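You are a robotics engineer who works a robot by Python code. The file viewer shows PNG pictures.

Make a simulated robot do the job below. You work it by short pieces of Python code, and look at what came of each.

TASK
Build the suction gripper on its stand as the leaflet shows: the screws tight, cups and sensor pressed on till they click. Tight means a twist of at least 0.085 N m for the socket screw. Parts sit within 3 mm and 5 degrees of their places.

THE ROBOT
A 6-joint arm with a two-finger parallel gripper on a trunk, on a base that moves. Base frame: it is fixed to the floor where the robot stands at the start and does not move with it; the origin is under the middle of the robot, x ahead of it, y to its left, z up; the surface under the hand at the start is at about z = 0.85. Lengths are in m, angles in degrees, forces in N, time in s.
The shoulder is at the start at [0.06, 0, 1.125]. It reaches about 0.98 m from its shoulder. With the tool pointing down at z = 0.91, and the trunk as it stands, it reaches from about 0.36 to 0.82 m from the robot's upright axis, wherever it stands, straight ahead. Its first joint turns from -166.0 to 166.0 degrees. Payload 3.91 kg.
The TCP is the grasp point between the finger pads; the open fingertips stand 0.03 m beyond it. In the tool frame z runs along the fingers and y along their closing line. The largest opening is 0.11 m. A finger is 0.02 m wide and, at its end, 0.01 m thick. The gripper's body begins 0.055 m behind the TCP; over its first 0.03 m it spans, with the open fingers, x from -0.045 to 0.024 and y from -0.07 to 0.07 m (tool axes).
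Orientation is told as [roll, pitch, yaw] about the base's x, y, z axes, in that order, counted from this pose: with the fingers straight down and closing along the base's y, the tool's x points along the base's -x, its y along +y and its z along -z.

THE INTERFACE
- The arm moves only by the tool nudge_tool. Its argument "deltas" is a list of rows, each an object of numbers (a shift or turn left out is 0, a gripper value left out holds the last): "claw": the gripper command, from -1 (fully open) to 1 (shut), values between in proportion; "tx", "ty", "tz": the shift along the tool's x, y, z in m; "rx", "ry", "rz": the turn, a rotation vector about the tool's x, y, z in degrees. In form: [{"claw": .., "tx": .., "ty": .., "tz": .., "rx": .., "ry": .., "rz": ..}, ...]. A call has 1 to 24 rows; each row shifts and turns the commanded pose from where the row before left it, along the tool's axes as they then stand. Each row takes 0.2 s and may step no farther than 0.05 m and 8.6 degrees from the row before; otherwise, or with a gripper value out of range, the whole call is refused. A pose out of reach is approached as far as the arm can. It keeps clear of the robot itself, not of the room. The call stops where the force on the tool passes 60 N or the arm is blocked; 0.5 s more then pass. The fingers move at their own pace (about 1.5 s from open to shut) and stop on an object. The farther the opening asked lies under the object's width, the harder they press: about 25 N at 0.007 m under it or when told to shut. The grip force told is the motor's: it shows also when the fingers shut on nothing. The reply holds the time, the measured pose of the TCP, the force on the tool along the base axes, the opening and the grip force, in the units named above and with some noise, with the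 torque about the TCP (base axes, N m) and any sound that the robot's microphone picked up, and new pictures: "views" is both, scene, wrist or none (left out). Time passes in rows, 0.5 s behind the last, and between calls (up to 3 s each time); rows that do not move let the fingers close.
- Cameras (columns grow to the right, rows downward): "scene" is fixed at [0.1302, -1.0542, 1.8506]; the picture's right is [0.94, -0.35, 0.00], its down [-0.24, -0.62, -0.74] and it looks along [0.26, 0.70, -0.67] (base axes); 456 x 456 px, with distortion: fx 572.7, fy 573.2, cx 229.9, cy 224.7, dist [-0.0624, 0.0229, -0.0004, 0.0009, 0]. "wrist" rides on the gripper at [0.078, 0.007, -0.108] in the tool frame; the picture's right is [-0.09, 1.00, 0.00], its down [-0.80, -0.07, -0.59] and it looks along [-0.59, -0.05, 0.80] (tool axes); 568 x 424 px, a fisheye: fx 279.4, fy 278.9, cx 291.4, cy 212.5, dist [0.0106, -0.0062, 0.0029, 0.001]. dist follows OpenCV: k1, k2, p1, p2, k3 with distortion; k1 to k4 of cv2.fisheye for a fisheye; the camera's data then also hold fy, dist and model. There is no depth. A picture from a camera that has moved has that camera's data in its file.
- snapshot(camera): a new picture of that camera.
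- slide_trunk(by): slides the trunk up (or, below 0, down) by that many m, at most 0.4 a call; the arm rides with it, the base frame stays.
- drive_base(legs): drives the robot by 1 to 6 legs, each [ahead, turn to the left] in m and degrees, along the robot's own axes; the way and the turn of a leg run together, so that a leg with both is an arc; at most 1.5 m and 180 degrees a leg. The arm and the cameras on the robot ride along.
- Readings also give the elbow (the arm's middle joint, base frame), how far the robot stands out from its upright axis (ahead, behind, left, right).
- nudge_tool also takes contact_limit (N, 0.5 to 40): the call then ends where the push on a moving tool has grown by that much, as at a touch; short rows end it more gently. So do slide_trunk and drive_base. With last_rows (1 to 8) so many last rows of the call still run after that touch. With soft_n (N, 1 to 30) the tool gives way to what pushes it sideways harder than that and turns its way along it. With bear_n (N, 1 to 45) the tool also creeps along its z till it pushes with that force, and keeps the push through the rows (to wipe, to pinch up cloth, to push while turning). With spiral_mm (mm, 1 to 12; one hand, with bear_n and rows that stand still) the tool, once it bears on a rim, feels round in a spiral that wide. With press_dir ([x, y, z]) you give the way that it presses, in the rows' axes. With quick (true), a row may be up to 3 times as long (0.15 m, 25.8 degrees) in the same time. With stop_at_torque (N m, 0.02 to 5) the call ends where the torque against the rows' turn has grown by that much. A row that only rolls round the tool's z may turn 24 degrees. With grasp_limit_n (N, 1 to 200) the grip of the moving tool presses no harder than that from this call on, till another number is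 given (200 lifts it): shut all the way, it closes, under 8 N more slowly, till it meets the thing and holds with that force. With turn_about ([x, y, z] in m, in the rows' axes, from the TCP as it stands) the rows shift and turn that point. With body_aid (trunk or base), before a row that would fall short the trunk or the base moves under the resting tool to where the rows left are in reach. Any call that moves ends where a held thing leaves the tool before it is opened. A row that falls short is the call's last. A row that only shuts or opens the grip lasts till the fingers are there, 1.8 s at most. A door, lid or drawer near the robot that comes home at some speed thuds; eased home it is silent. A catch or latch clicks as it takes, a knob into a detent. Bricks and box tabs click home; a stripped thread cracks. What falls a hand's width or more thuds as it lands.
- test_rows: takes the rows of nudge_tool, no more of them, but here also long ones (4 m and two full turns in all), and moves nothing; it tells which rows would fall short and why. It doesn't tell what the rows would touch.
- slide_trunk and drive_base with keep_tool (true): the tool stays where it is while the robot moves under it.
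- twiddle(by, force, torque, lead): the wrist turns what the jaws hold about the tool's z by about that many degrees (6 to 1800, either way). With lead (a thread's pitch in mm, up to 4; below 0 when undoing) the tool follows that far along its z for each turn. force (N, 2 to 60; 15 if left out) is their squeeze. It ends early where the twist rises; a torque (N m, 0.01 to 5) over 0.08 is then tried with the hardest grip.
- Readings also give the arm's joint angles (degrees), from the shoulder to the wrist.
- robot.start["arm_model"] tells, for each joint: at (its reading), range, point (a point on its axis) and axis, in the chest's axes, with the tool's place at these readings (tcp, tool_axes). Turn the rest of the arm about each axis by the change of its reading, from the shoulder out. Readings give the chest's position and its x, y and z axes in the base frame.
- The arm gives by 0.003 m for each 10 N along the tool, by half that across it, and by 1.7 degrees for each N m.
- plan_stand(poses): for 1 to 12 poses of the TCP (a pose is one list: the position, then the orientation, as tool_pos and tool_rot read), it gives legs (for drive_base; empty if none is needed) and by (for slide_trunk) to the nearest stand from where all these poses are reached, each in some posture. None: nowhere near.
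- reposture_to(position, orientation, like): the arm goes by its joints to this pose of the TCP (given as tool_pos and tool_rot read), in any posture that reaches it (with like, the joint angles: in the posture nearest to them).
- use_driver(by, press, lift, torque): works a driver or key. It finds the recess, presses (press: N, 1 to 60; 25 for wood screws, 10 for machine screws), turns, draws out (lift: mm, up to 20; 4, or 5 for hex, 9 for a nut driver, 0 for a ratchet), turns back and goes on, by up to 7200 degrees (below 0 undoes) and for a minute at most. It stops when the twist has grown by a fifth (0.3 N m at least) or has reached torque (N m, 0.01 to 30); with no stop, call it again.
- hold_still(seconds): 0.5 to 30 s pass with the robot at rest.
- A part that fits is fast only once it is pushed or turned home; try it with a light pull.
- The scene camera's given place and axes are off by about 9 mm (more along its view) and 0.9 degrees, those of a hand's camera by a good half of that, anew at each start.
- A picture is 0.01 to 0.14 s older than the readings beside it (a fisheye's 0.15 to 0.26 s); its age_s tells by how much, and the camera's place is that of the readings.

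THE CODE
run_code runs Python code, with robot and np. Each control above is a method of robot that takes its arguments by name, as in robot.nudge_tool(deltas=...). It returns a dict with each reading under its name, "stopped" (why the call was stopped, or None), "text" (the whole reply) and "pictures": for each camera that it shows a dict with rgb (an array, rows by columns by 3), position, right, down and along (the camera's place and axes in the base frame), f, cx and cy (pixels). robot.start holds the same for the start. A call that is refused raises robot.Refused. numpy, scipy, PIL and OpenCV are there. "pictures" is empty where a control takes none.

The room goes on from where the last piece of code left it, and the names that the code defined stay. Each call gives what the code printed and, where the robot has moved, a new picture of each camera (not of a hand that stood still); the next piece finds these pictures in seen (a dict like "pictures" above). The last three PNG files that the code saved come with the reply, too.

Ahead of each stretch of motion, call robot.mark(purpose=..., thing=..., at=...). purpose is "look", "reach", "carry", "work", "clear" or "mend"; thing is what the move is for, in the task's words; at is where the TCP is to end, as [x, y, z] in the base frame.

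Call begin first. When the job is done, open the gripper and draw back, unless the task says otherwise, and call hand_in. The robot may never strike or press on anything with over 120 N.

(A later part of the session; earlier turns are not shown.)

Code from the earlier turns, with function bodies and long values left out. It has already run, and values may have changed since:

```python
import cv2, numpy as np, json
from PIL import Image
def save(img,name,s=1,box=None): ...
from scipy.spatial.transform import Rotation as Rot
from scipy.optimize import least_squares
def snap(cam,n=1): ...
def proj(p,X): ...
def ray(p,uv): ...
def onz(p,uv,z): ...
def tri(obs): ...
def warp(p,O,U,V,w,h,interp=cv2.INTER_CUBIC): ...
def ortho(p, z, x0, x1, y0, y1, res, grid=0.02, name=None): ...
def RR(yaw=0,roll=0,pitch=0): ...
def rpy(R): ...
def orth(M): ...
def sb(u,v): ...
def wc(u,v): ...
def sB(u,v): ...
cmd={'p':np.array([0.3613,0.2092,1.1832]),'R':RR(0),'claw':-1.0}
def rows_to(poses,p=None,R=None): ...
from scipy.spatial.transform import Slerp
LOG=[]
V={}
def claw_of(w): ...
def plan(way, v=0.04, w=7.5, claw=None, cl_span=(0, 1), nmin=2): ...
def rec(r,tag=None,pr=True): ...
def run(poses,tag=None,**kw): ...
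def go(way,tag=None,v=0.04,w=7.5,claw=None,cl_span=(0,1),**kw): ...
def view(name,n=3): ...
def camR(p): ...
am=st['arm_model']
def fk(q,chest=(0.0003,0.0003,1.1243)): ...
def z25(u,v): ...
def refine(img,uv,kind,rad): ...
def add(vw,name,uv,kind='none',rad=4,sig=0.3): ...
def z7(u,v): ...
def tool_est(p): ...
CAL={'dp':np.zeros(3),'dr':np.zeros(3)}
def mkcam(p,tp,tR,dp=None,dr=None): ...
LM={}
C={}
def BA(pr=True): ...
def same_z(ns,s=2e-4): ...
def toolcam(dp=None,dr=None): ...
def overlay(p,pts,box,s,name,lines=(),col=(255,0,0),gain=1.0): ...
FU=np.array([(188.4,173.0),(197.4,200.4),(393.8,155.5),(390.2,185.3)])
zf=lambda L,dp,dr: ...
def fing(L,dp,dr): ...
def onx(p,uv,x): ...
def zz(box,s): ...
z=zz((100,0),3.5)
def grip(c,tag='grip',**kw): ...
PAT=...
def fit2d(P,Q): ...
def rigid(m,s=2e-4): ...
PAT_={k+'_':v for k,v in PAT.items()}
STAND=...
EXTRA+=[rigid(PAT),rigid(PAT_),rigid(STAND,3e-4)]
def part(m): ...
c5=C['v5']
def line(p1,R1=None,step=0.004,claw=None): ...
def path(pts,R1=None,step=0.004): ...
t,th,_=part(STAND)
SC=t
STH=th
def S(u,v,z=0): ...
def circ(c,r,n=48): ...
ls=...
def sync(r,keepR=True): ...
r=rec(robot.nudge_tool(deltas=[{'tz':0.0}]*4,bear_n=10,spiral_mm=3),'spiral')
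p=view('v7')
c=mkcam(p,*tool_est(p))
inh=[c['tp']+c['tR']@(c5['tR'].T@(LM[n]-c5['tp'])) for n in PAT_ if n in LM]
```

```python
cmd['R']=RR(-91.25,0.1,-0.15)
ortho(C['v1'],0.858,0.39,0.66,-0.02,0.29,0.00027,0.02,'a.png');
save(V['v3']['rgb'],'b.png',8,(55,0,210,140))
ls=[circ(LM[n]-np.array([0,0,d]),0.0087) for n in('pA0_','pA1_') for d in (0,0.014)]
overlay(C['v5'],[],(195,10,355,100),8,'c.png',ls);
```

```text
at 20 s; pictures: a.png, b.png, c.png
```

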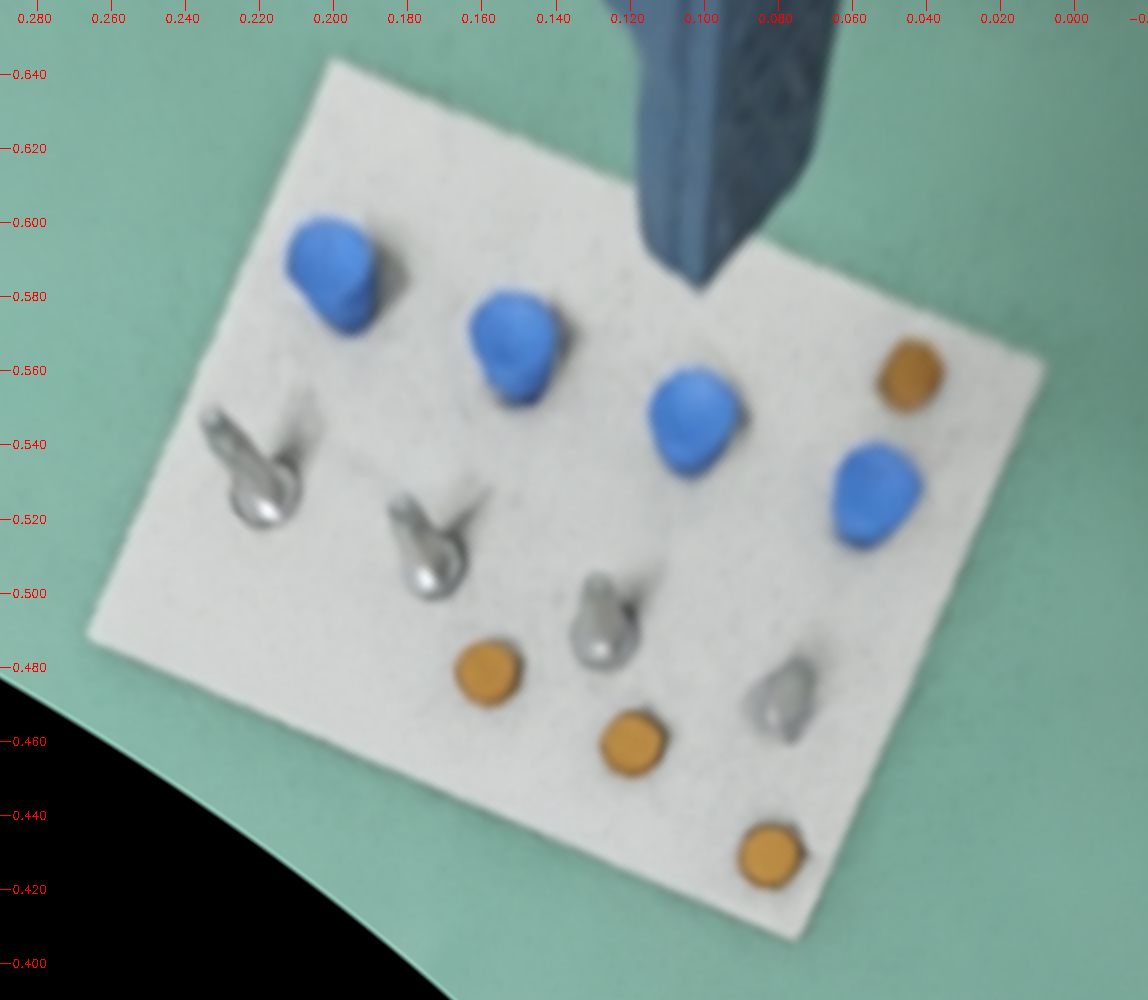

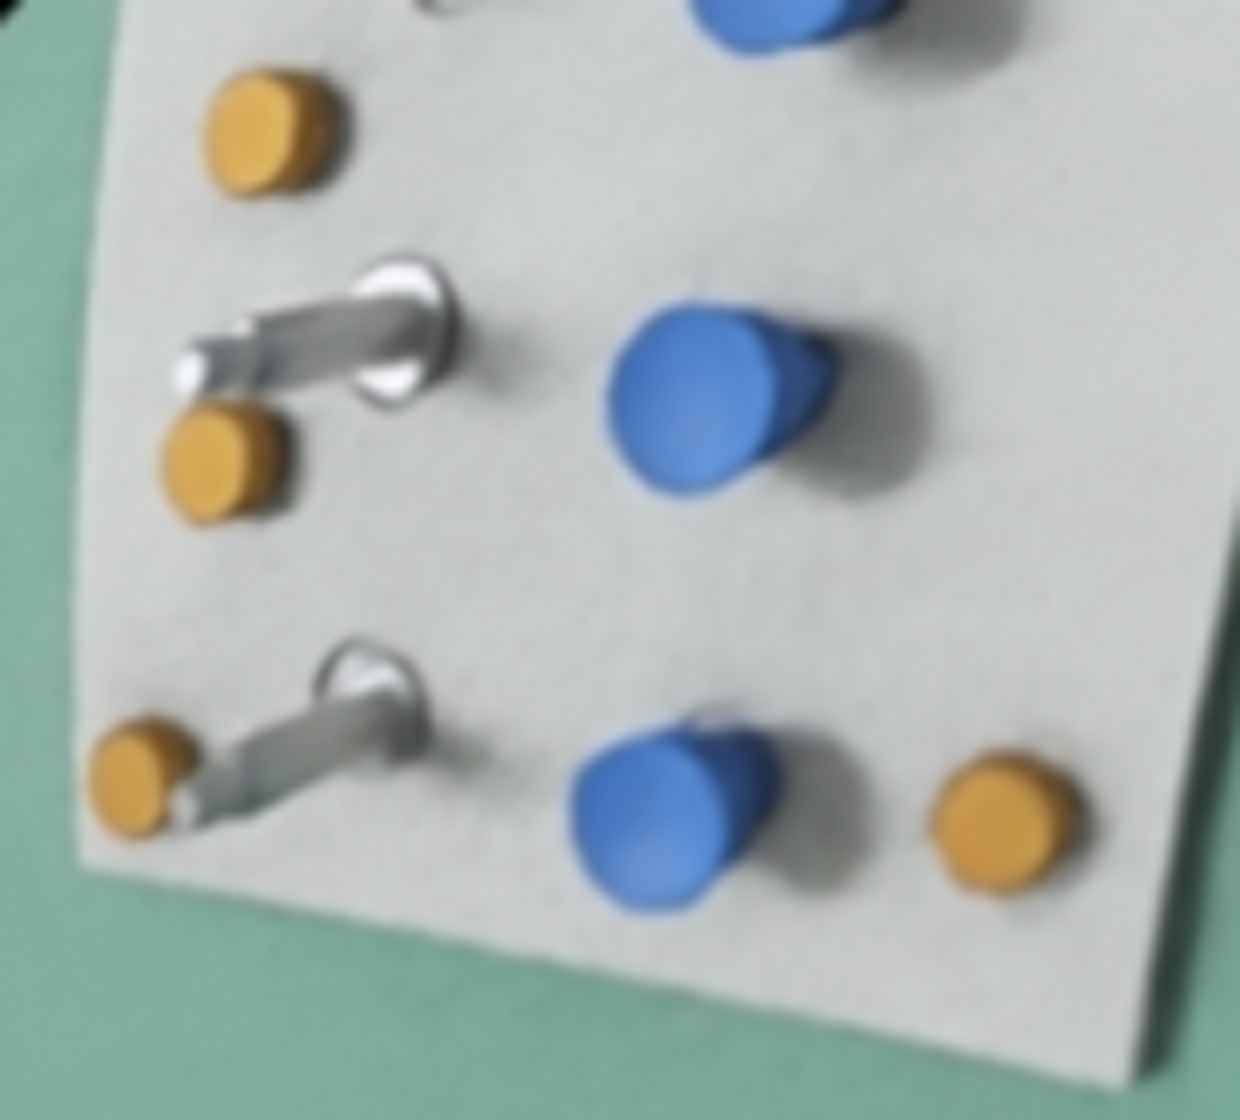

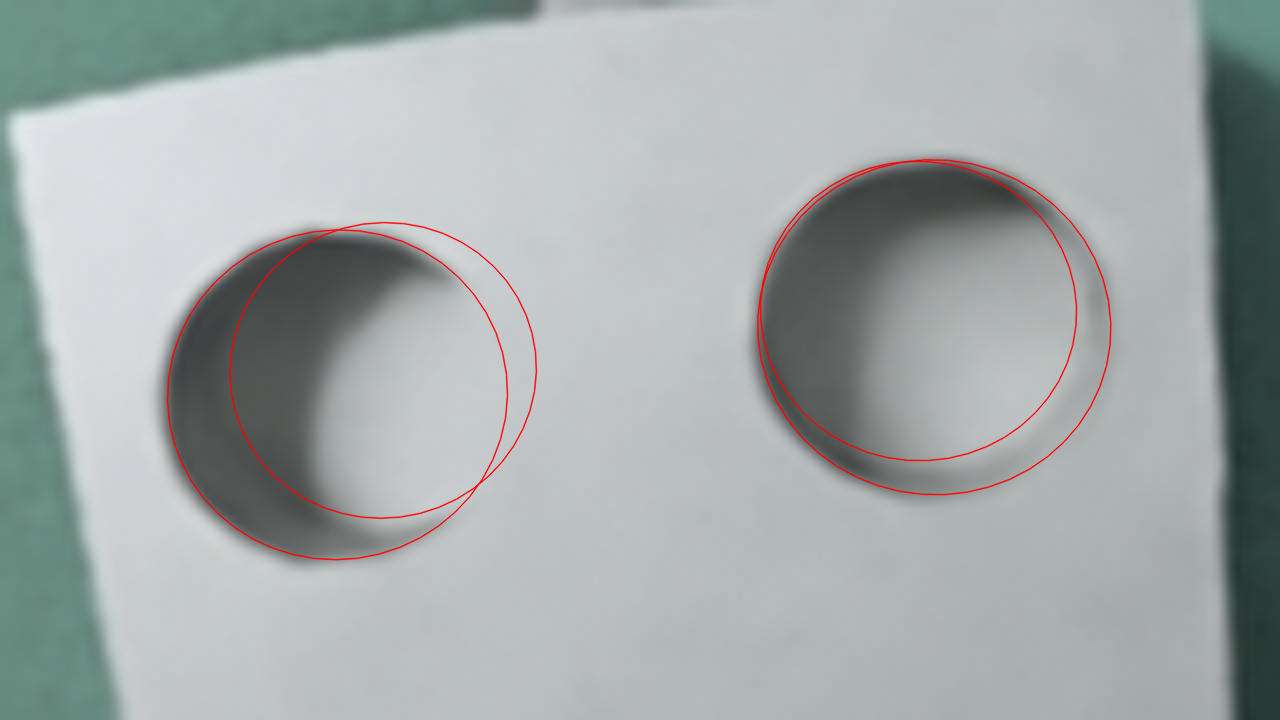

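```python
robot.mark(purpose='clear',thing='body on the stand',at=[0.469,-0.126,1.0])
grip(claw_of(0.074),'open')
YT=-22.3
robot.mark(purpose='reach',thing='filter 1 (leaflet step 3)',at=[0.4283,0.0825,0.892])
go([((0.469,-0.126,0.995),RR(-91)),((0.452,-0.03,1.012),RR(-58)),((0.4283,0.0825,0.935),RR(YT))],'f0 hover',claw=claw_of(0.028),cl_span=(0.25,1))
p=view('v8');c=mkcam(p,*tool_est(p));print(c['tp'],rpy(c['tR']))
overlay(c,[LM[n] for n in ('f0','f1','f2','f3')],(100,0,480,290),3.5,'a.png');
```

```text
open stop: None | pos [0.4714, -0.1259, 0.9604] cmd [ 0.4694 -0.1263  0.9614] rot [0.0, -0.2, -91.2] F [-0.4, 0.3, 0.2] T [-0.02, 0.02, 0.03] w 0.0737 g 0.0 t 21.4
   > mean force: [-0.05, 0.0, -0.77]
   > joints allow a turn about the tool's z of: [90.0, -240.0]
f0 hover stop: None | pos [0.4284, 0.0841, 0.9343] cmd [0.4283 0.0825 0.935 ] rot [-0.2, -0.1, -22.5] F [0.4, 0.5, 0.5] T [0.03, 0.02, 0.01] w 0.0284 g 0.1 t 24.4
   > joints allow a turn about the tool's z of: [130.0, -210.0]
[0.4282 0.084  0.9338] [ -0.2224  -0.1107 -22.5281]
at 24 s; pictures: scene, wrist, a.png
```

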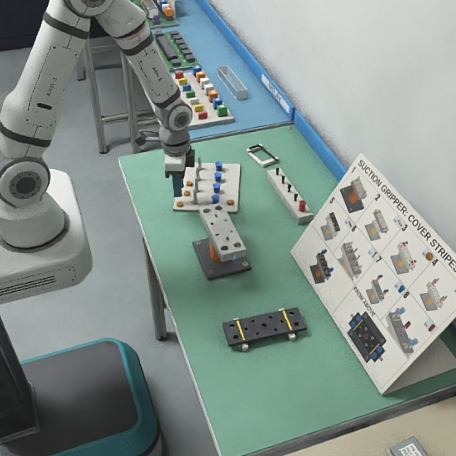

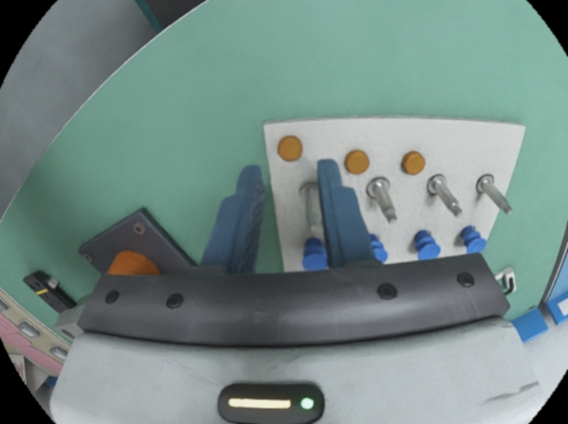

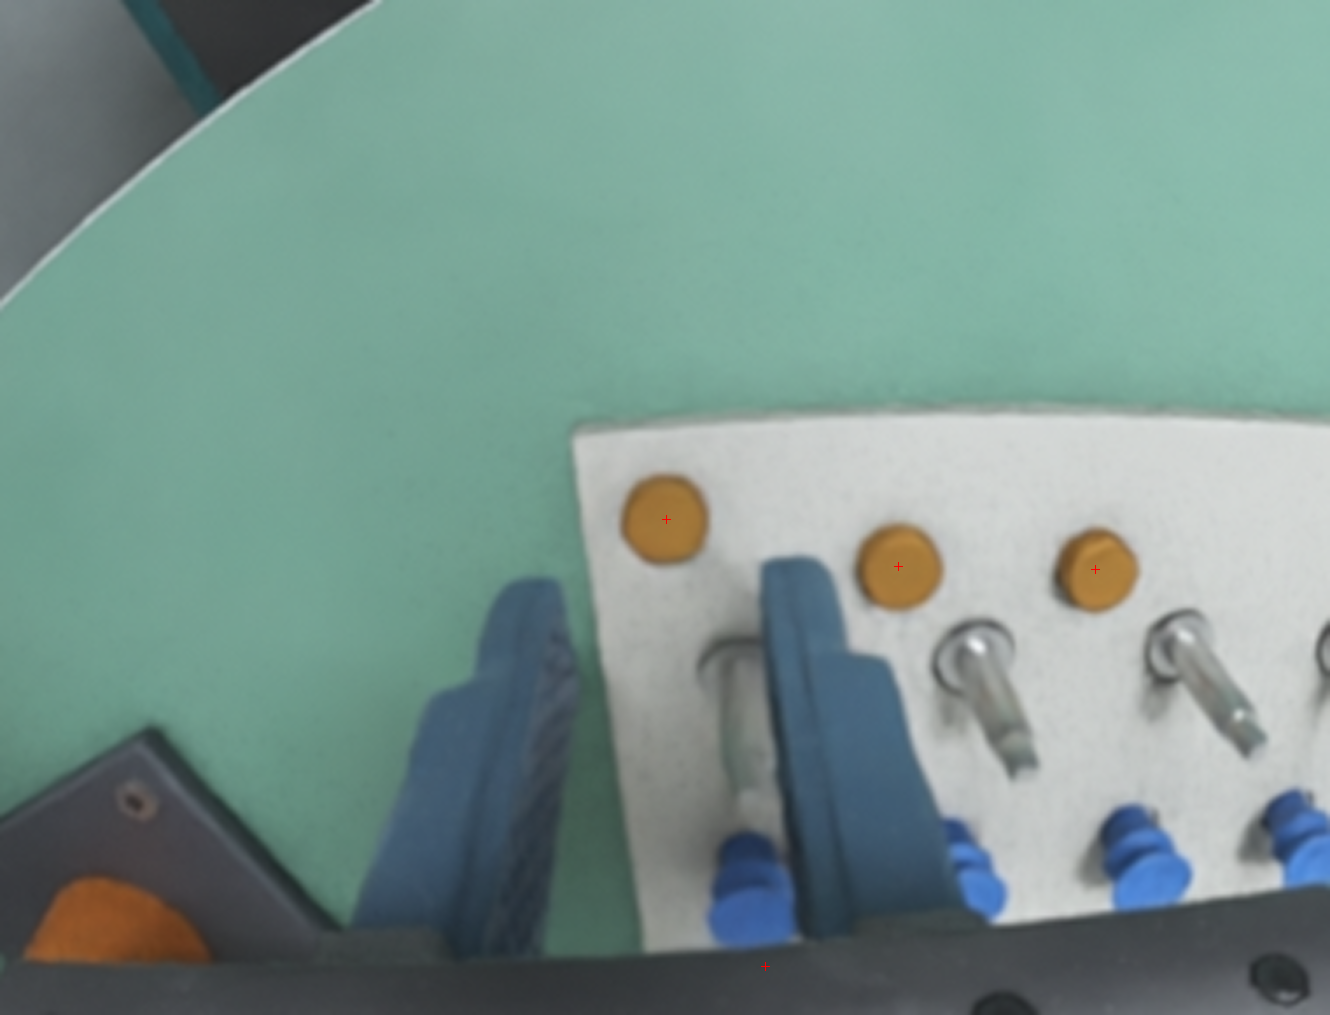

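```python
for n in ('f0','f1','f2'): add('v8',n,proj(c,LM[n]),'orange',16)
add('v8','b0',z(136,799),sig=0.5)
BA(False);print(CAL,[LM[n] for n in ('f0','f1','f2','f3')],part(STAND),C['v8']['tp'])
tc=toolcam();tc['rgb']=V['v8']['rgb']
w=0.0284
ls=[np.array([(0.01,s*w/2,0),(0.01,s*w/2,0.03),(-0.01,s*w/2,0.03),(-0.01,s*w/2,0)]) for s in(-1,1)]+[np.array([(0.01,s*w/2,0.03),(0.01,s*(w/2+.01),0.03),(0.01,s*(w/2+.01),0.01)]) for s in(-1,1)]
overlay(tc,[],(220,125,370,215),9,'a.png',ls,gain=1.3);
Image.fromarray(overlay(tc,[],(220,125,370,215),9,None,[],gain=1.3)).save('b.png')
F=LM['f1']
ls=[circ(LM[n]+np.array([0,0,d]),0.008) for n in('f0','f1','f2','f3') for d in (-.004,0.004)]
overlay(C['v3'],[],(55,0,210,140),8,'c.png',ls);
```

```text
{'dp': array([-0.0025,  0.0011,  0.0071]), 'dr': array([ 0.0056, -0.0075,  0.0073])} [array([0.4282, 0.0824, 0.8617]), array([0.4583, 0.1191, 0.8617]), array([0.4772, 0.1577, 0.8618]), array([0.5567, 0.0447, 0.8617])] (array([ 0.4689, -0.1273]), np.float64(-1.6660039162380533), np.float64(0.00027429758228370016)) [0.4283 0.0839 0.9333]
at 24 s; pictures: a.png, b.png, c.png
```

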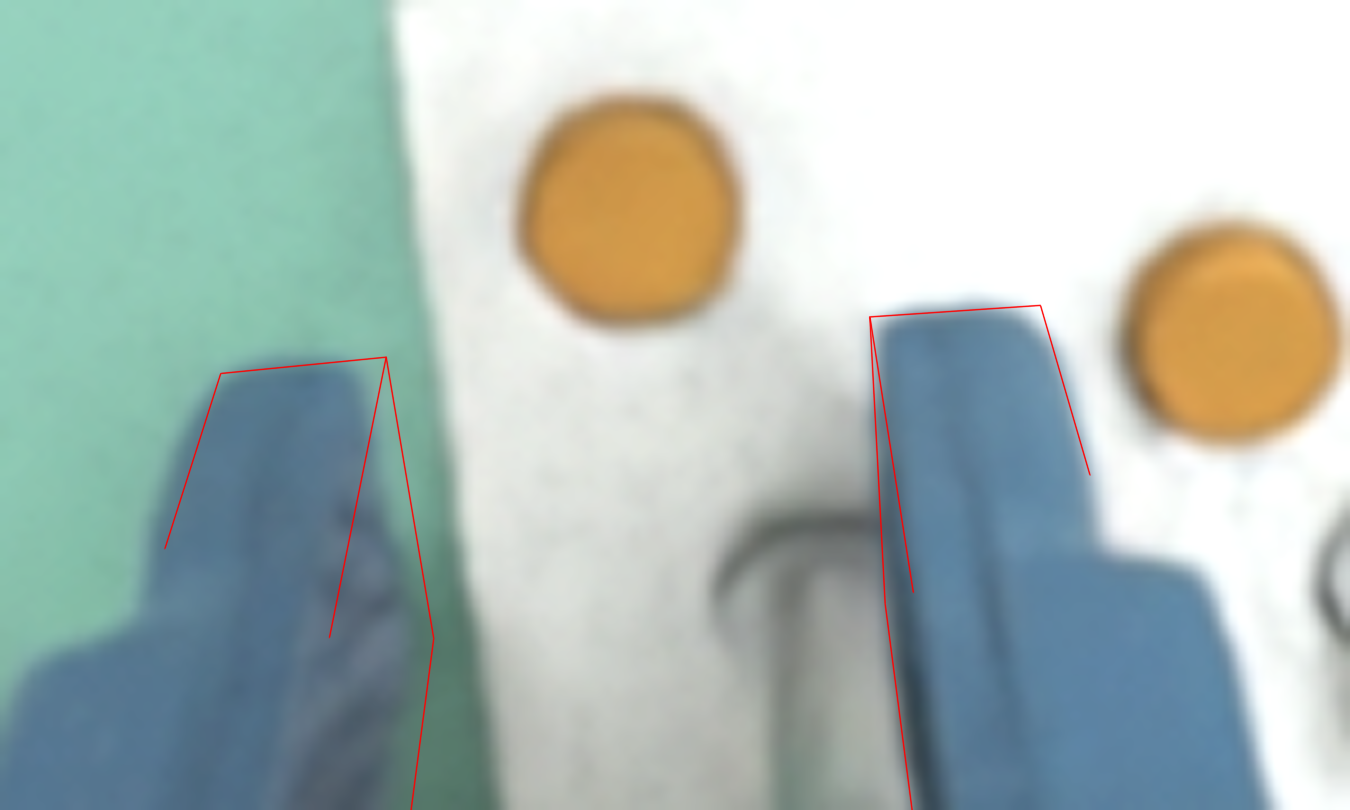

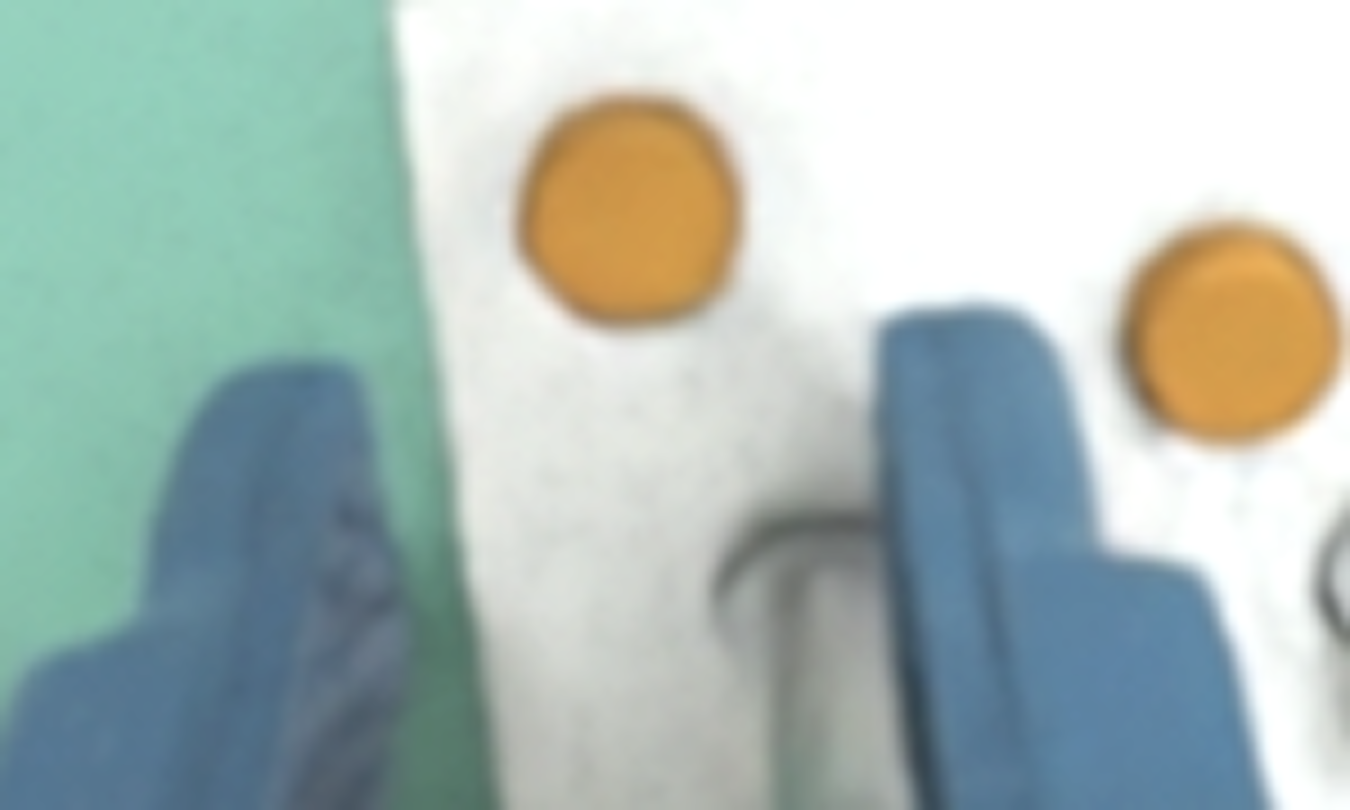

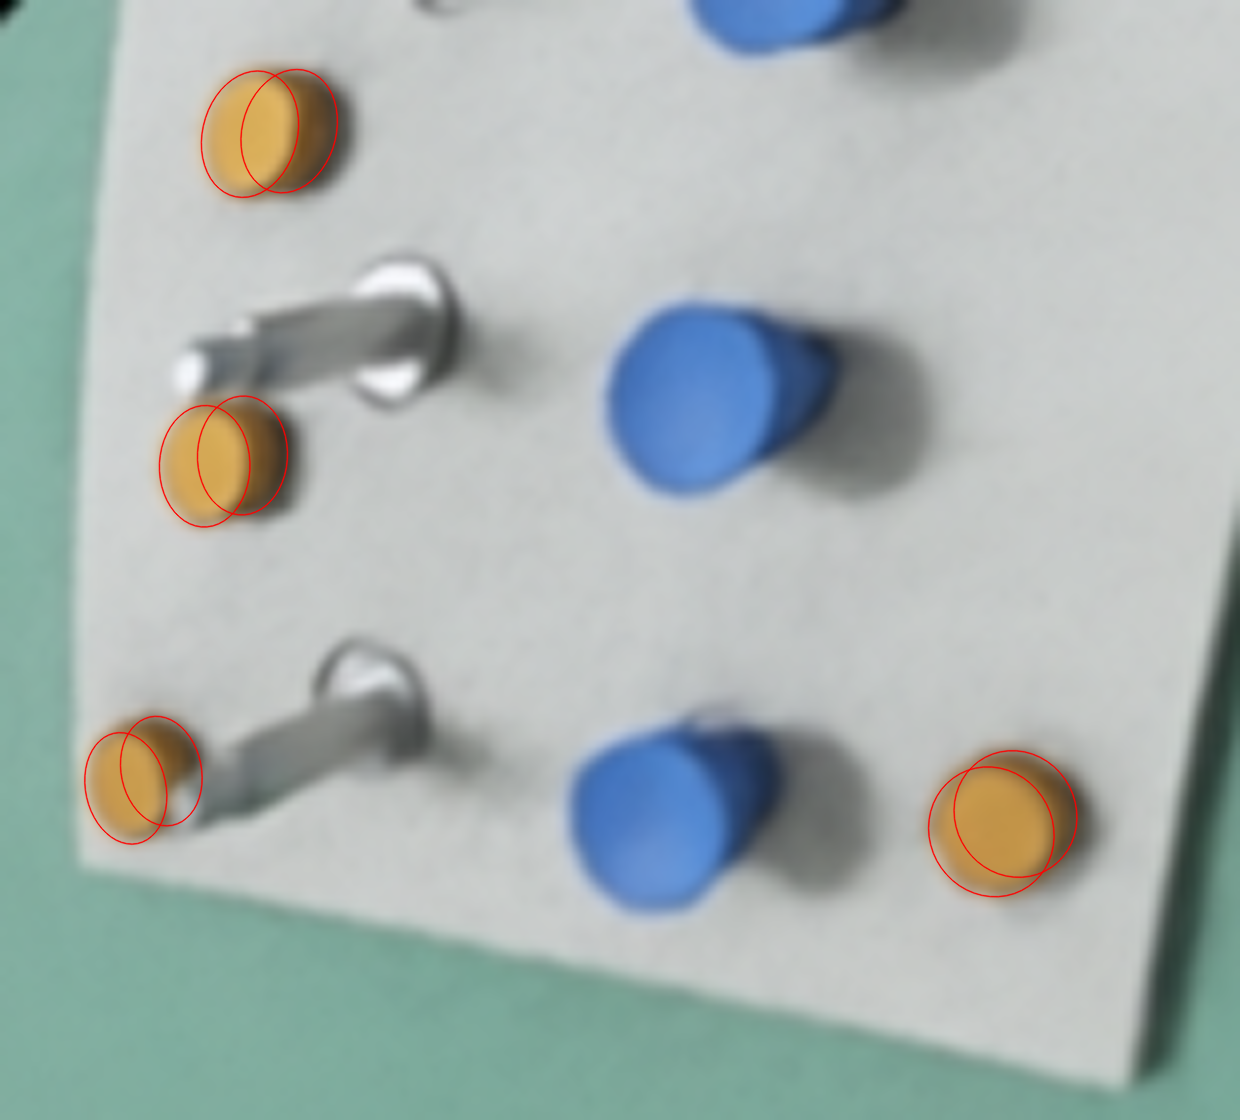

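```python
z9=zz((220,125),9)
FT=np.array([(0.0097,-0.0559,0.03),(-0.0092,-0.0559,0.03),(0.0097,0.0559,0.03),(-0.0092,0.0559,0.03),(0.0097,-0.0151,0.03),(-0.0092,-0.0151,0.03),(0.0097,0.0151,0.03)])
FU=np.vstack([FU[:4],[z9(360,360),z9(410,628),z9(876,312)]])
def fing2(L,dp,dr): return ((proj(toolcam(dp,dr),FT)-FU)/np.array([0.7,1.5])).ravel()
EXTRA[EXTRA.index(fing)]=fing2
BA(False);print(CAL,fing2(None,CAL['dp'],CAL['dr']),[LM[n] for n in ('f0','f1','f2','f3')],part(STAND),C['v8']['tp'])
def rebase(tp,g=0.7):
    # take part of the measured offset into my book-keeping of the commanded pose
    cmd['p']=cmd['p']+g*(np.array(tp)-cmd['p'])
rebase(C['v8']['tp'])
f=LM['f0']
go([((f[0],f[1],f[2]+0.0292),RR(YT))],'down',v=0.018)
grip(1)
p=view('v9');c=mkcam(p,*tool_est(p));print(c['tp'],rpy(c['tR']))
overlay(c,[LM[n] for n in ('f1','f2')],(220,125,420,235),6.5,'a.png',[circ(f+np.array([0,0,d]),0.008) for d in(-.004,.004)]);
```

```text
{'dp': array([-0.0032,  0.0016,  0.0082]), 'dr': array([ 0.0062, -0.0072,  0.0087])} [ 0.1569 -0.1115  0.2295  0.1177 -1.1045  0.1708 -0.3316  0.2635  0.4755
  0.205   0.0328  0.2069  0.7807  0.5251] [array([0.4287, 0.0822, 0.8607]), array([0.4588, 0.119 , 0.8608]), array([0.4778, 0.1575, 0.8608]), array([0.5571, 0.0444, 0.8607])] (array([ 0.4691, -0.1276]), np.float64(-1.7379322065445788), np.float64(0.000291012742739849)) [0.4281 0.0838 0.9333]
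down stop: None | pos [0.43, 0.0808, 0.8902] cmd [0.4287 0.0822 0.8899] rot [-0.3, 0.0, -22.6] F [0.2, 0.4, -0.6] T [0.0, 0.04, 0.0] w 0.0284 g 0.0 t 25.8
   > joints allow a turn about the tool's z of: [130.0, -210.0]
grip stop: None | pos [0.43, 0.0808, 0.8904] cmd [0.4287 0.0822 0.8899] rot [-0.3, -0.1, -22.6] F [-0.6, -0.8, -0.2] T [0.0, 0.02, 0.02] w 0.0154 g 25.2 t 26.9
   > mean force: [0.43, 0.0, -0.2]
   > joints allow a turn about the tool's z of: [130.0, -210.0]
[0.4301 0.0813 0.8895] [ -0.2846  -0.0188 -22.6328]
at 27 s; pictures: scene, wrist, a.png
```

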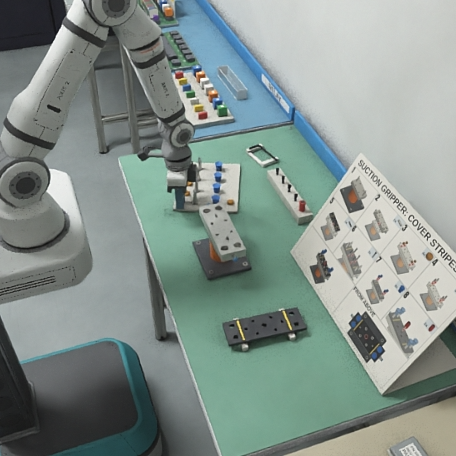

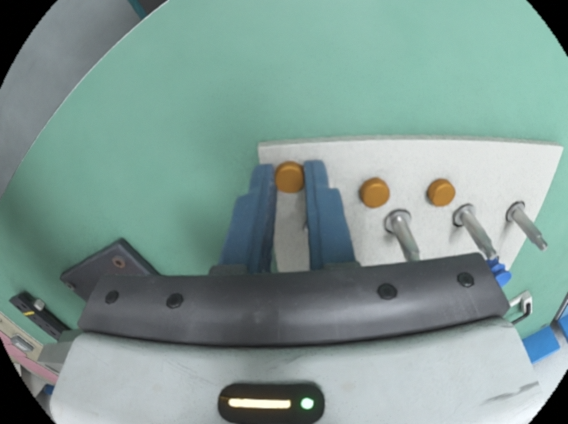

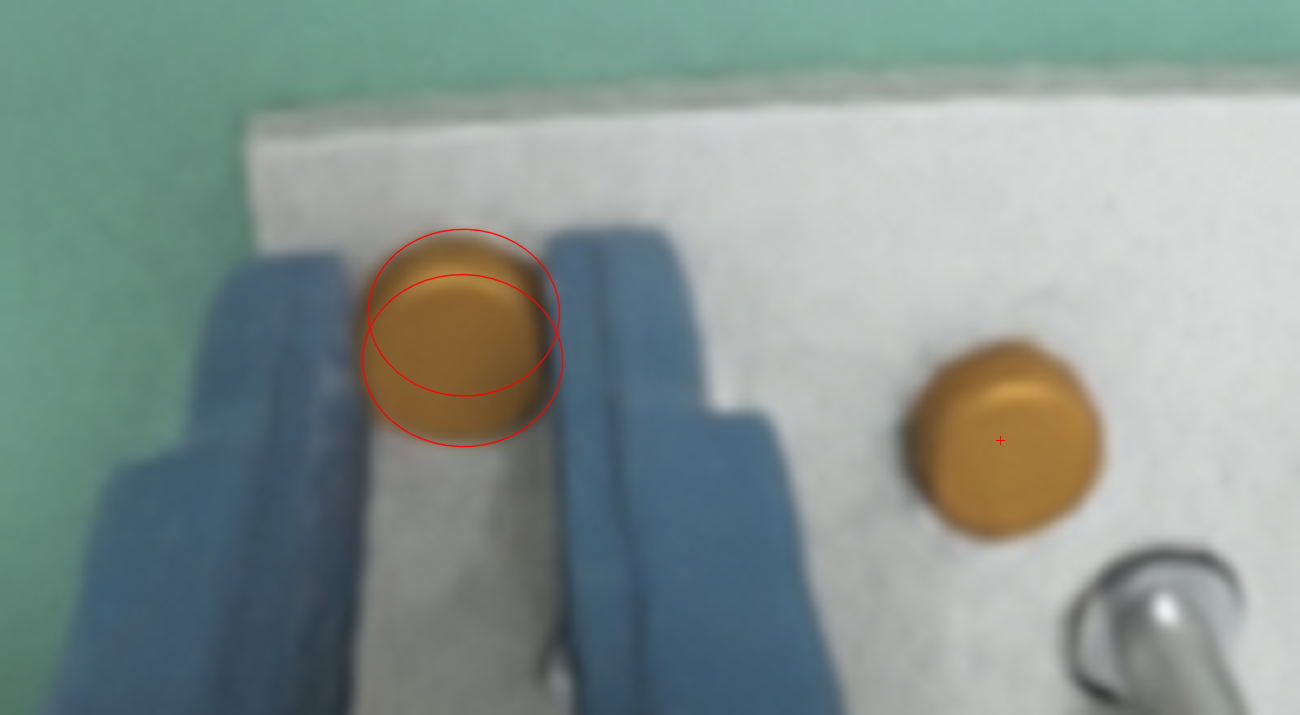

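```python
def ik(p,R,q0):
    idx=[0,1,3,4,5,6]
    def f(x):
        q=np.array(q0,float);q[idx]=x;a,b=fk(q,(0.0004,0.0003,1.1243))
        return np.r_[(a-p)*5,Rot.from_matrix(b@R.T).as_rotvec()]
    x=least_squares(f,np.array(q0,float)[idx]).x;q=np.array(q0,float);q[idx]=x;return q
qp=np.array(am['at'])
for e in LOG:
    q=np.array(e['r']['joint angles']);qc=ik(e['cp'],e['cR'],q)
    print('%9s'%e['tag'],'err',np.round(q-qc,2)[[0,1,3,4,5,6]],'move',np.round(q-qp,1)[[0,1,3,4,5,6]]);qp=q
for n in ('f1','f2'): add('v9',n,proj(c,LM[n]),'orange',20)
BA(False)
def heldcyl(img,zc,r=0.008,h=0.008,kind='orange',x0=(0,0)):
    f=img.astype(np.float32);m=(f[...,0]-f[...,2])/(f.mean(2)+20)
    tc=toolcam();uv=proj(tc,np.array([x0[0],x0[1],zc]))
    sub=m[int(uv[1])-24:int(uv[1])+25,int(uv[0])-22:int(uv[0])+23];w=np.clip((sub-0.3*np.percentile(sub,90))/(0.4*np.percentile(sub,90)),0,1)
    yy,xx=np.mgrid[:sub.shape[0],:sub.shape[1]];q=np.array([(w*xx).sum()/w.sum()+int(uv[0])-22,(w*yy).sum()/w.sum()+int(uv[1])-24])
    return onz(tc,q,zc),q,w.sum()
zc=C['v9']['tp'][2]-LM['f0'][2];print(C['v9']['tp'],zc,heldcyl(V['v9']['rgb'],zc))
```

```text
v1 err [ 0.03  0.3  -0.49 -0.1   0.39  0.26] move [ 25.9  11.6   6.5  -0.1 -17.9  14.4]
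       v2 err [ 0.05  0.2  -0.3   0.1   0.4  -0.25] move [24.2  9.8 -2.9  0.2 -6.8 25.3]
       v3 err [ 0.08  0.3  -0.3   0.    0.19 -0.28] move [-17.1  20.7 -35.8  -0.1  15.   17.1]
       v4 err [-0.09  0.02  0.02 -0.2  -0.15  0.49] move [ -0.8  28.4 -46.1  -0.2  17.4   0.4]
     down err [-0.1  -0.12  0.2  -0.2  -0.18  0.5 ] move [ 0.1  4.2  0.4  0.  -4.6 -0.1]
     grip err [-0.1  -0.02  0.1  -0.1  -0.18  0.  ] move [ 0.   0.1 -0.1  0.1  0.  -0.5]
    hover err [-0.06  0.    0.05  0.3   0.04 -0.35] move [ 19.8 -50.6  81.    0.4 -30.2 -17.4]
     seat err [ 0.1  -4.56 -0.92  0.4   5.47 -0.5 ] move [ 0.2  0.8  0.   0.1 -0.9 -0.2]
   spiral err [-0.4   3.39  0.78 -0.6  -4.28  0.6 ] move [-0.5  3.4  0.9 -1.  -4.4  1.1]
     open err [-0.14  0.29 -0.07 -0.36 -0.08  0.58] move [ 0.   0.3  0.   0.  -0.2  0. ]
 f0 hover err [-0.41  0.27 -0.1  -0.8  -0.16  1.41] move [-30.   -0.7   9.1  -0.2  -8.4 -38.6]
     down err [ 0.04  0.25 -0.31 -0.9   0.16  1.16] move [ 0.5  6.9 -0.4 -0.1 -6.4 -0.3]
     grip err [ 0.04  0.25 -0.31 -0.9   0.16  1.16] move [0. 0. 0. 0. 0. 0.]
[0.43   0.0811 0.8894] 0.028646641482154678 (array([ 0.0016, -0.0005,  0.0286]), array([289.1179, 177.0734]), np.float32(731.0172))
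at 27 s; pictures: none, as the robot has not moved
```

```python
def rebase2(tp,tR,g=0.6,gr=0.6):
    cmd['p']=cmd['p']+g*(np.array(tp)-cmd['p'])
    cmd['R']=Rot.from_rotvec(gr*Rot.from_matrix(tR@cmd['R'].T).as_rotvec()).as_matrix()@cmd['R']
rebase2(C['v9']['tp'],C['v9']['tR'],0.5,0.8)
BP=np.array([0.4697,-0.1261,0.946,-1.3])   # body: x,y,top z,yaw
def B(u,v,dz=0,bp=None):
    bp=BP if bp is None else bp;a=np.radians(bp[3]);u=np.asarray(u,float);v=np.asarray(v,float)
    return np.stack([bp[0]+u*np.cos(a)-v*np.sin(a),bp[1]+u*np.sin(a)+v*np.cos(a),bp[2]+dz+0*u],-1)
held=np.array([0.0016,-0.0003,0.0326])
tgt=B(-.015,.067)-RR(YT)@held
robot.mark(purpose='carry',thing='filter 1 into its pocket',at=[float(x) for x in tgt])
go([((0.43,0.079,0.945),RR(YT)),((0.44,0.02,0.998),RR(YT)),(tgt+[0,0.008,0.016],RR(YT)),(tgt+[0,0,0.007],RR(YT))],'hover',v=0.035)
p=view('v10');c=mkcam(p,*tool_est(p));print(c['tp'],rpy(c['tR']),heldcyl(p['rgb'],zc))
def bodylines(bp=None):
    l=[circ(B(u,v,0,bp),0.00875) for u in(-.015,.015) for v in(-.067,.067)]+[circ(B(u,v,0,bp),0.003) for u in(-.017,.017) for v in(-.02,.02)]
    cs=np.array([(-.03,-.0855),(.03,-.0855),(.03,.0855),(-.03,.0855),(-.03,-.0855)])
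    for i in range(4):
        q=np.linspace(cs[i],cs[i+1],30);l.append(B(q[:,0],q[:,1],0,bp))
    return l
overlay(c,[],(40,70,380,280),4,'a.png',bodylines());
```

```text
hover stop: None | pos [0.4573, -0.0612, 0.9876] cmd [ 0.4578 -0.0591  0.9856] rot [0.1, 0.0, -22.0] F [-0.4, -0.5, -0.7] T [-0.01, -0.03, -0.02] w 0.0154 g 24.2 t 29.2
   > joints allow a turn about the tool's z of: [160.0, -180.0]
[ 0.4571 -0.0605  0.9861] [  0.0505   0.0394 -22.0374] (array([ 0.0016, -0.0004,  0.0286]), array([289.1963, 177.0709]), np.float32(715.57056))
at 29 s; pictures: scene, wrist, a.png
```

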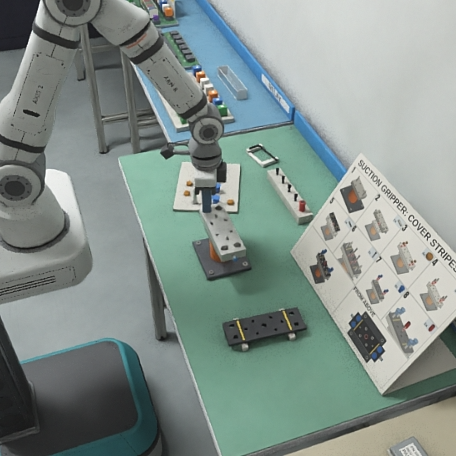

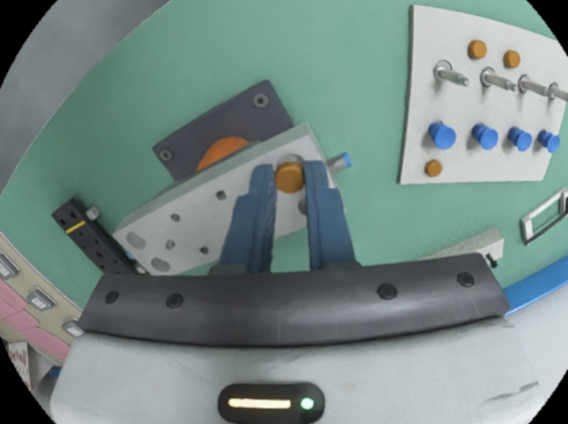

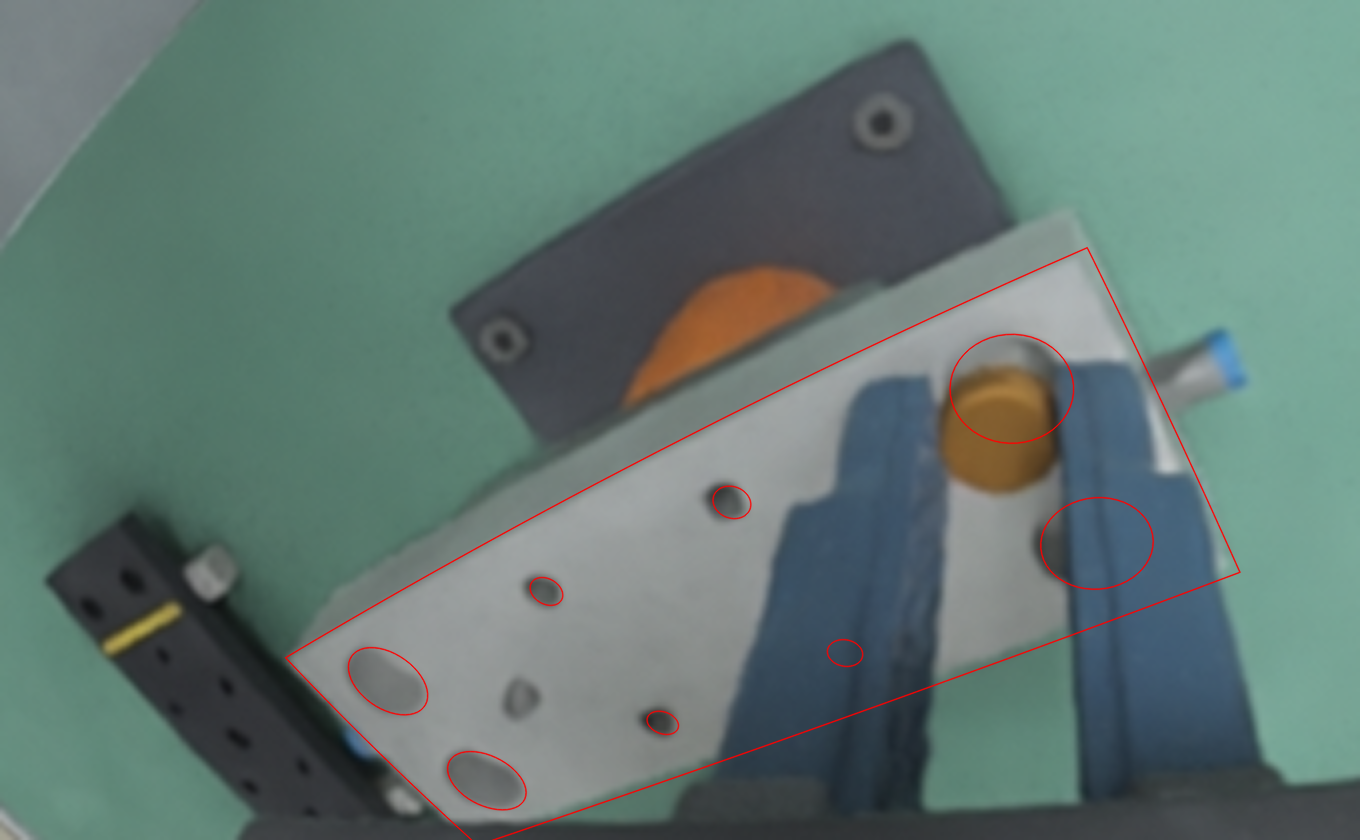

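```python
def handmask(w,heldr=0.0,heldz=(0.02,0.04),dil=4):
    tc=toolcam();m=np.zeros((424,568),np.uint8)
    def box(x0,x1,y0,y1,z0,z1):
        P=np.array([(x,y,z) for x in np.linspace(x0,x1,3) for y in np.linspace(y0,y1,3) for z in np.linspace(z0,z1,5)])
        cv2.fillConvexPoly(m,cv2.convexHull(np.round(proj(tc,P)).astype(np.int32)),1)
    for s in(-1,1):
        box(-.01,.01,s*w/2,s*(w/2+.012),0.0,0.03);box(-.01,.01,s*w/2,s*(w/2+.017),-0.055,0.005)
    if heldr:
        P=np.vstack([circ((0,0,zv),heldr) for zv in heldz]);cv2.fillConvexPoly(m,cv2.convexHull(np.round(proj(tc,P)).astype(np.int32)),1)
    cv2.fillPoly(m,[np.array([(70,310),(100,268),(200,268),(300,268),(400,258),(490,246),(520,300),(567,330),(567,423),(0,423),(0,330)])],1)
    yy,xx=np.mgrid[:424,:568];m[np.hypot(xx-291.4,yy-212.5)>295]=1
    return cv2.dilate(m,np.ones((2*dil+1,2*dil+1),np.uint8))>0
def edgefit(c,curves,x0,sig,mask,srch=(4,2.5,1.5),minG=2.0,pr=True):
    # curves(x) -> list of 3D polylines
    img=c['rgb'].astype(np.float32);x=np.array(x0,float);x0=np.array(x0,float);sig=np.array(sig,float)
    for sr in srch:
        U=[];N=[]
        for l in curves(x):
            u=proj(c,l);t=np.gradient(u,axis=0);t/=np.linalg.norm(t,axis=1)[:,None]+1e-9;U.append(u);N.append(np.stack([t[:,1],-t[:,0]],1))
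        U=np.vstack(U);N=np.vstack(N);s=np.arange(-sr-1,sr+1.01,0.125)
        Q=(U[:,None]+s[None,:,None]*N[:,None]).astype(np.float32)
        I=cv2.remap(img,Q[...,0],Q[...,1],cv2.INTER_CUBIC,borderMode=cv2.BORDER_REPLICATE)
        from scipy.ndimage import gaussian_filter1d
        G=np.linalg.norm(gaussian_filter1d(I,5,axis=1,order=1)*8,axis=2)/1.73
        G2=G[:,8:-8];k=G2.argmax(1);g=G2.max(1);d=s[8:-8][k]
        iu=np.clip(np.round(U).astype(int),0,[567,423]);inb=(U[:,0]>3)&(U[:,0]<564)&(U[:,1]>3)&(U[:,1]<420)
        ok=inb&(~mask[iu[:,1],iu[:,0]])&(g>minG)&(k>0)&(k<G2.shape[1]-1)
        E=U+d[:,None]*N;wt=np.clip(g/8,0.2,1)
        def res(y):
            u=np.vstack([proj(c,l) for l in curves(y)])
            return np.r_[(((u-E)*N).sum(1)*wt)[ok]/0.6,(y-x0)/sig]
        so=least_squares(res,x,x_scale=sig,loss='soft_l1');x=so.x
    if pr: print('edgefit n',ok.sum(),'rms px',np.sqrt(np.mean(res(x)[:ok.sum()]**2))*0.6,'x',x,'d',x-x0)
    return x
HL=0.085
def bodycurves(bp,hl=None,pr_=0.00875):
    hl=HL if hl is None else hl
    l=[circ(B(u,v,0,bp),pr_,32)[:-1] for u in(-.015,.015) for v in(-.067,.067)]+[circ(B(u,v,0,bp),0.0029,14)[:-1] for u in(-.017,.017) for v in(-.02,.02)]
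    cs=np.array([(-.03,-hl),(.03,-hl),(.03,hl),(-.03,hl),(-.03,-hl)])
    for i in range(4):
        q=np.linspace(cs[i],cs[i+1],20 if i%2==0 else 40)[1:-1];l.append(B(q[:,0],q[:,1],0,bp))
    return l
t,th,_=part(PAT)
x=edgefit(C['v4'],lambda x:bodycurves(x[:4],x[4],x[5]),[t[0],t[1],LM['dA'][2],th,0.085,0.00875],[.002,.002,.002,1,.002,.001],handmask(0.08))
t,th,_=part(PAT_)
x=edgefit(C['v5'],lambda x:bodycurves(x[:4],x[4],x[5]),[t[0],t[1],LM['dA'][2],th,0.085,0.00875],[.002,.002,.002,1,.002,.001],handmask(0.058))
z4=zz((40,70),4)
add('v10','b0',z4(883,122));add('v10','b1',z4(503,341))
for n in ('f1','f2','f3'): add('v10',n,proj(c,LM[n]),'orange',13)
BA(False);c=C['v10'];print(c['tp'],rpy(c['tR']),CAL)
x=edgefit(c,bodycurves,BP,[.002,.002,.002,1],handmask(0.0154,0.01))
overlay(c,[],(40,70,380,280),4,'a.png',bodycurves(x));
```

```text
edgefit n 282 rms px 0.6515489118516837 x [0.8054 0.031  0.8709 0.9819 0.0854 0.0088] d [ 0.     -0.0003 -0.0006  0.1151  0.0004  0.    ]
edgefit n 166 rms px 0.7711088111375451 x [0.8059 0.0313 0.8705 1.0194 0.0853 0.0089] d [-0.0001 -0.0003 -0.0011  0.0122  0.0003  0.0002]
[ 0.4572 -0.0607  0.9861] [  0.0698   0.0352 -22.1324] {'dp': array([-0.0032,  0.0016,  0.0082]), 'dr': array([ 0.006 , -0.0073,  0.0094])}
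edgefit n 140 rms px 0.5407997707436555 x [ 0.4701 -0.1278  0.9456 -1.6162] d [ 0.0004 -0.0017 -0.0004 -0.3162]
at 29 s; pictures: a.png
```

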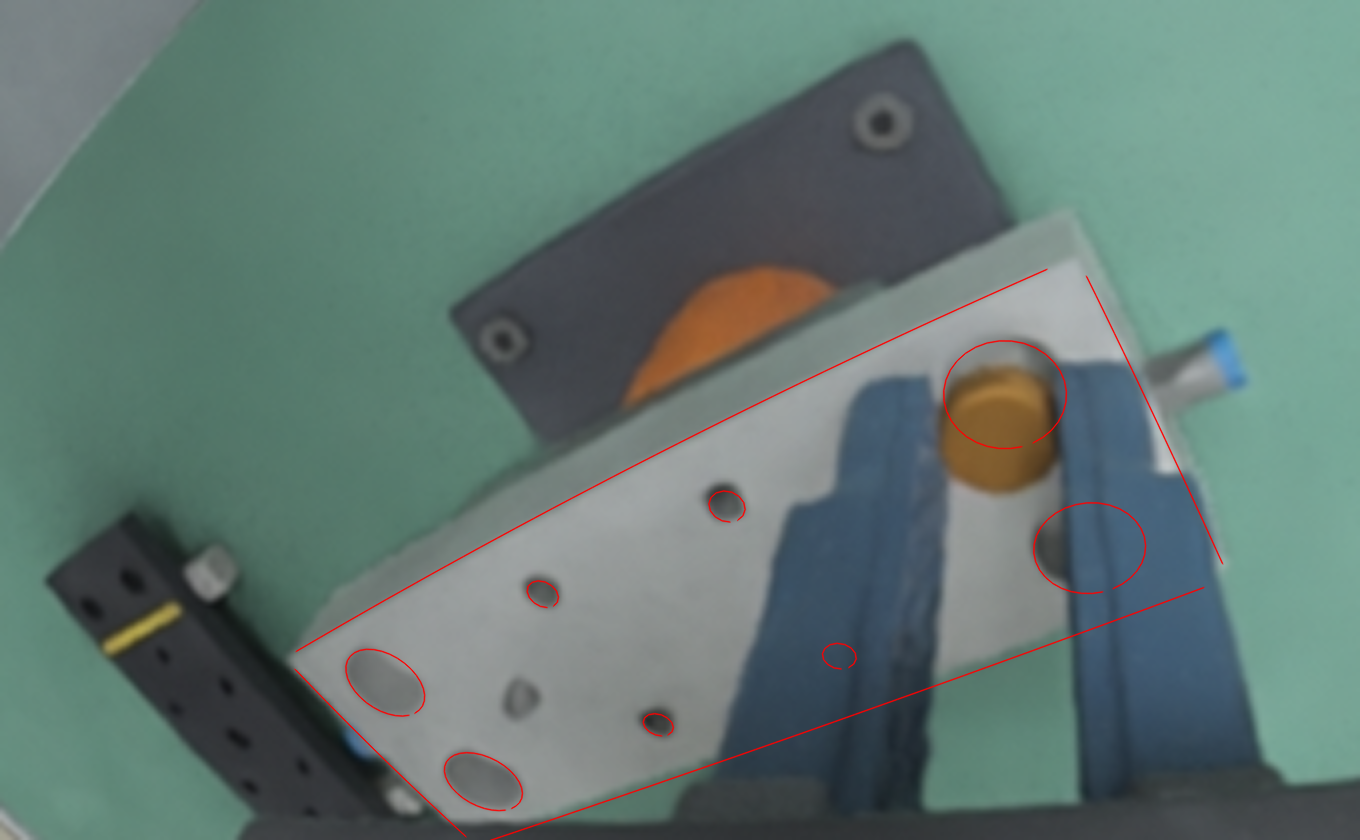

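```python
BP=x.copy();HL=0.0853
def still(n=3): return [(cmd['p'].copy(),cmd['R'],None)]*n
def pathhold(pts,step=0.004,hold=3,R1=None):
    ps=path(pts,R1,step);return ps+[ps[-1]]*hold
held=np.array([0.0016,-0.0004,0.0326])
d=B(-.015,.067)-(c['tp']+c['tR']@held);print(d)
p0=cmd['p'].copy()
r=run(pathhold([p0+d+[0,0,0.002],p0+d+[0,0,-0.0021]],0.003),'insert')
p=view('v11');c=mkcam(p,*tool_est(p));print(c['tp'],rpy(c['tR']),heldcyl(p['rgb'],zc))
x=edgefit(c,bodycurves,BP,[.002,.002,.001,1],handmask(0.0154,0.01));print(B(-.015,.067,0,x)-(c['tp']+c['tR']@held))
overlay(c,[],(200,110,380,240),7,'a.png',bodycurves(x));
```

```text
[ 0.0014  0.0001 -0.008 ]
insert stop: None | pos [0.458, -0.0603, 0.9772] cmd [ 0.4592 -0.059   0.9755] rot [0.1, 0.0, -22.0] F [-2.0, -0.1, 2.8] T [-0.02, 0.01, -0.03] w 0.0153 g 25.0 t 30.9
   > mean force: [-1.83, -1.36, 2.87]
   > joints allow a turn about the tool's z of: [160.0, -180.0]
[ 0.4586 -0.0602  0.9768] [  0.0395   0.0497 -22.0756] (array([ 0.0018, -0.0005,  0.0286]), array([289.0292, 176.7124]), np.float32(741.7758))
edgefit n 128 rms px 0.6212379112948992 x [ 0.4701 -0.1279  0.9454 -1.6986] d [ 0.0001 -0.0001 -0.0002 -0.0824]
[ 0.0002 -0.0006  0.0012]
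at 31 s; pictures: scene, wrist, a.png
```

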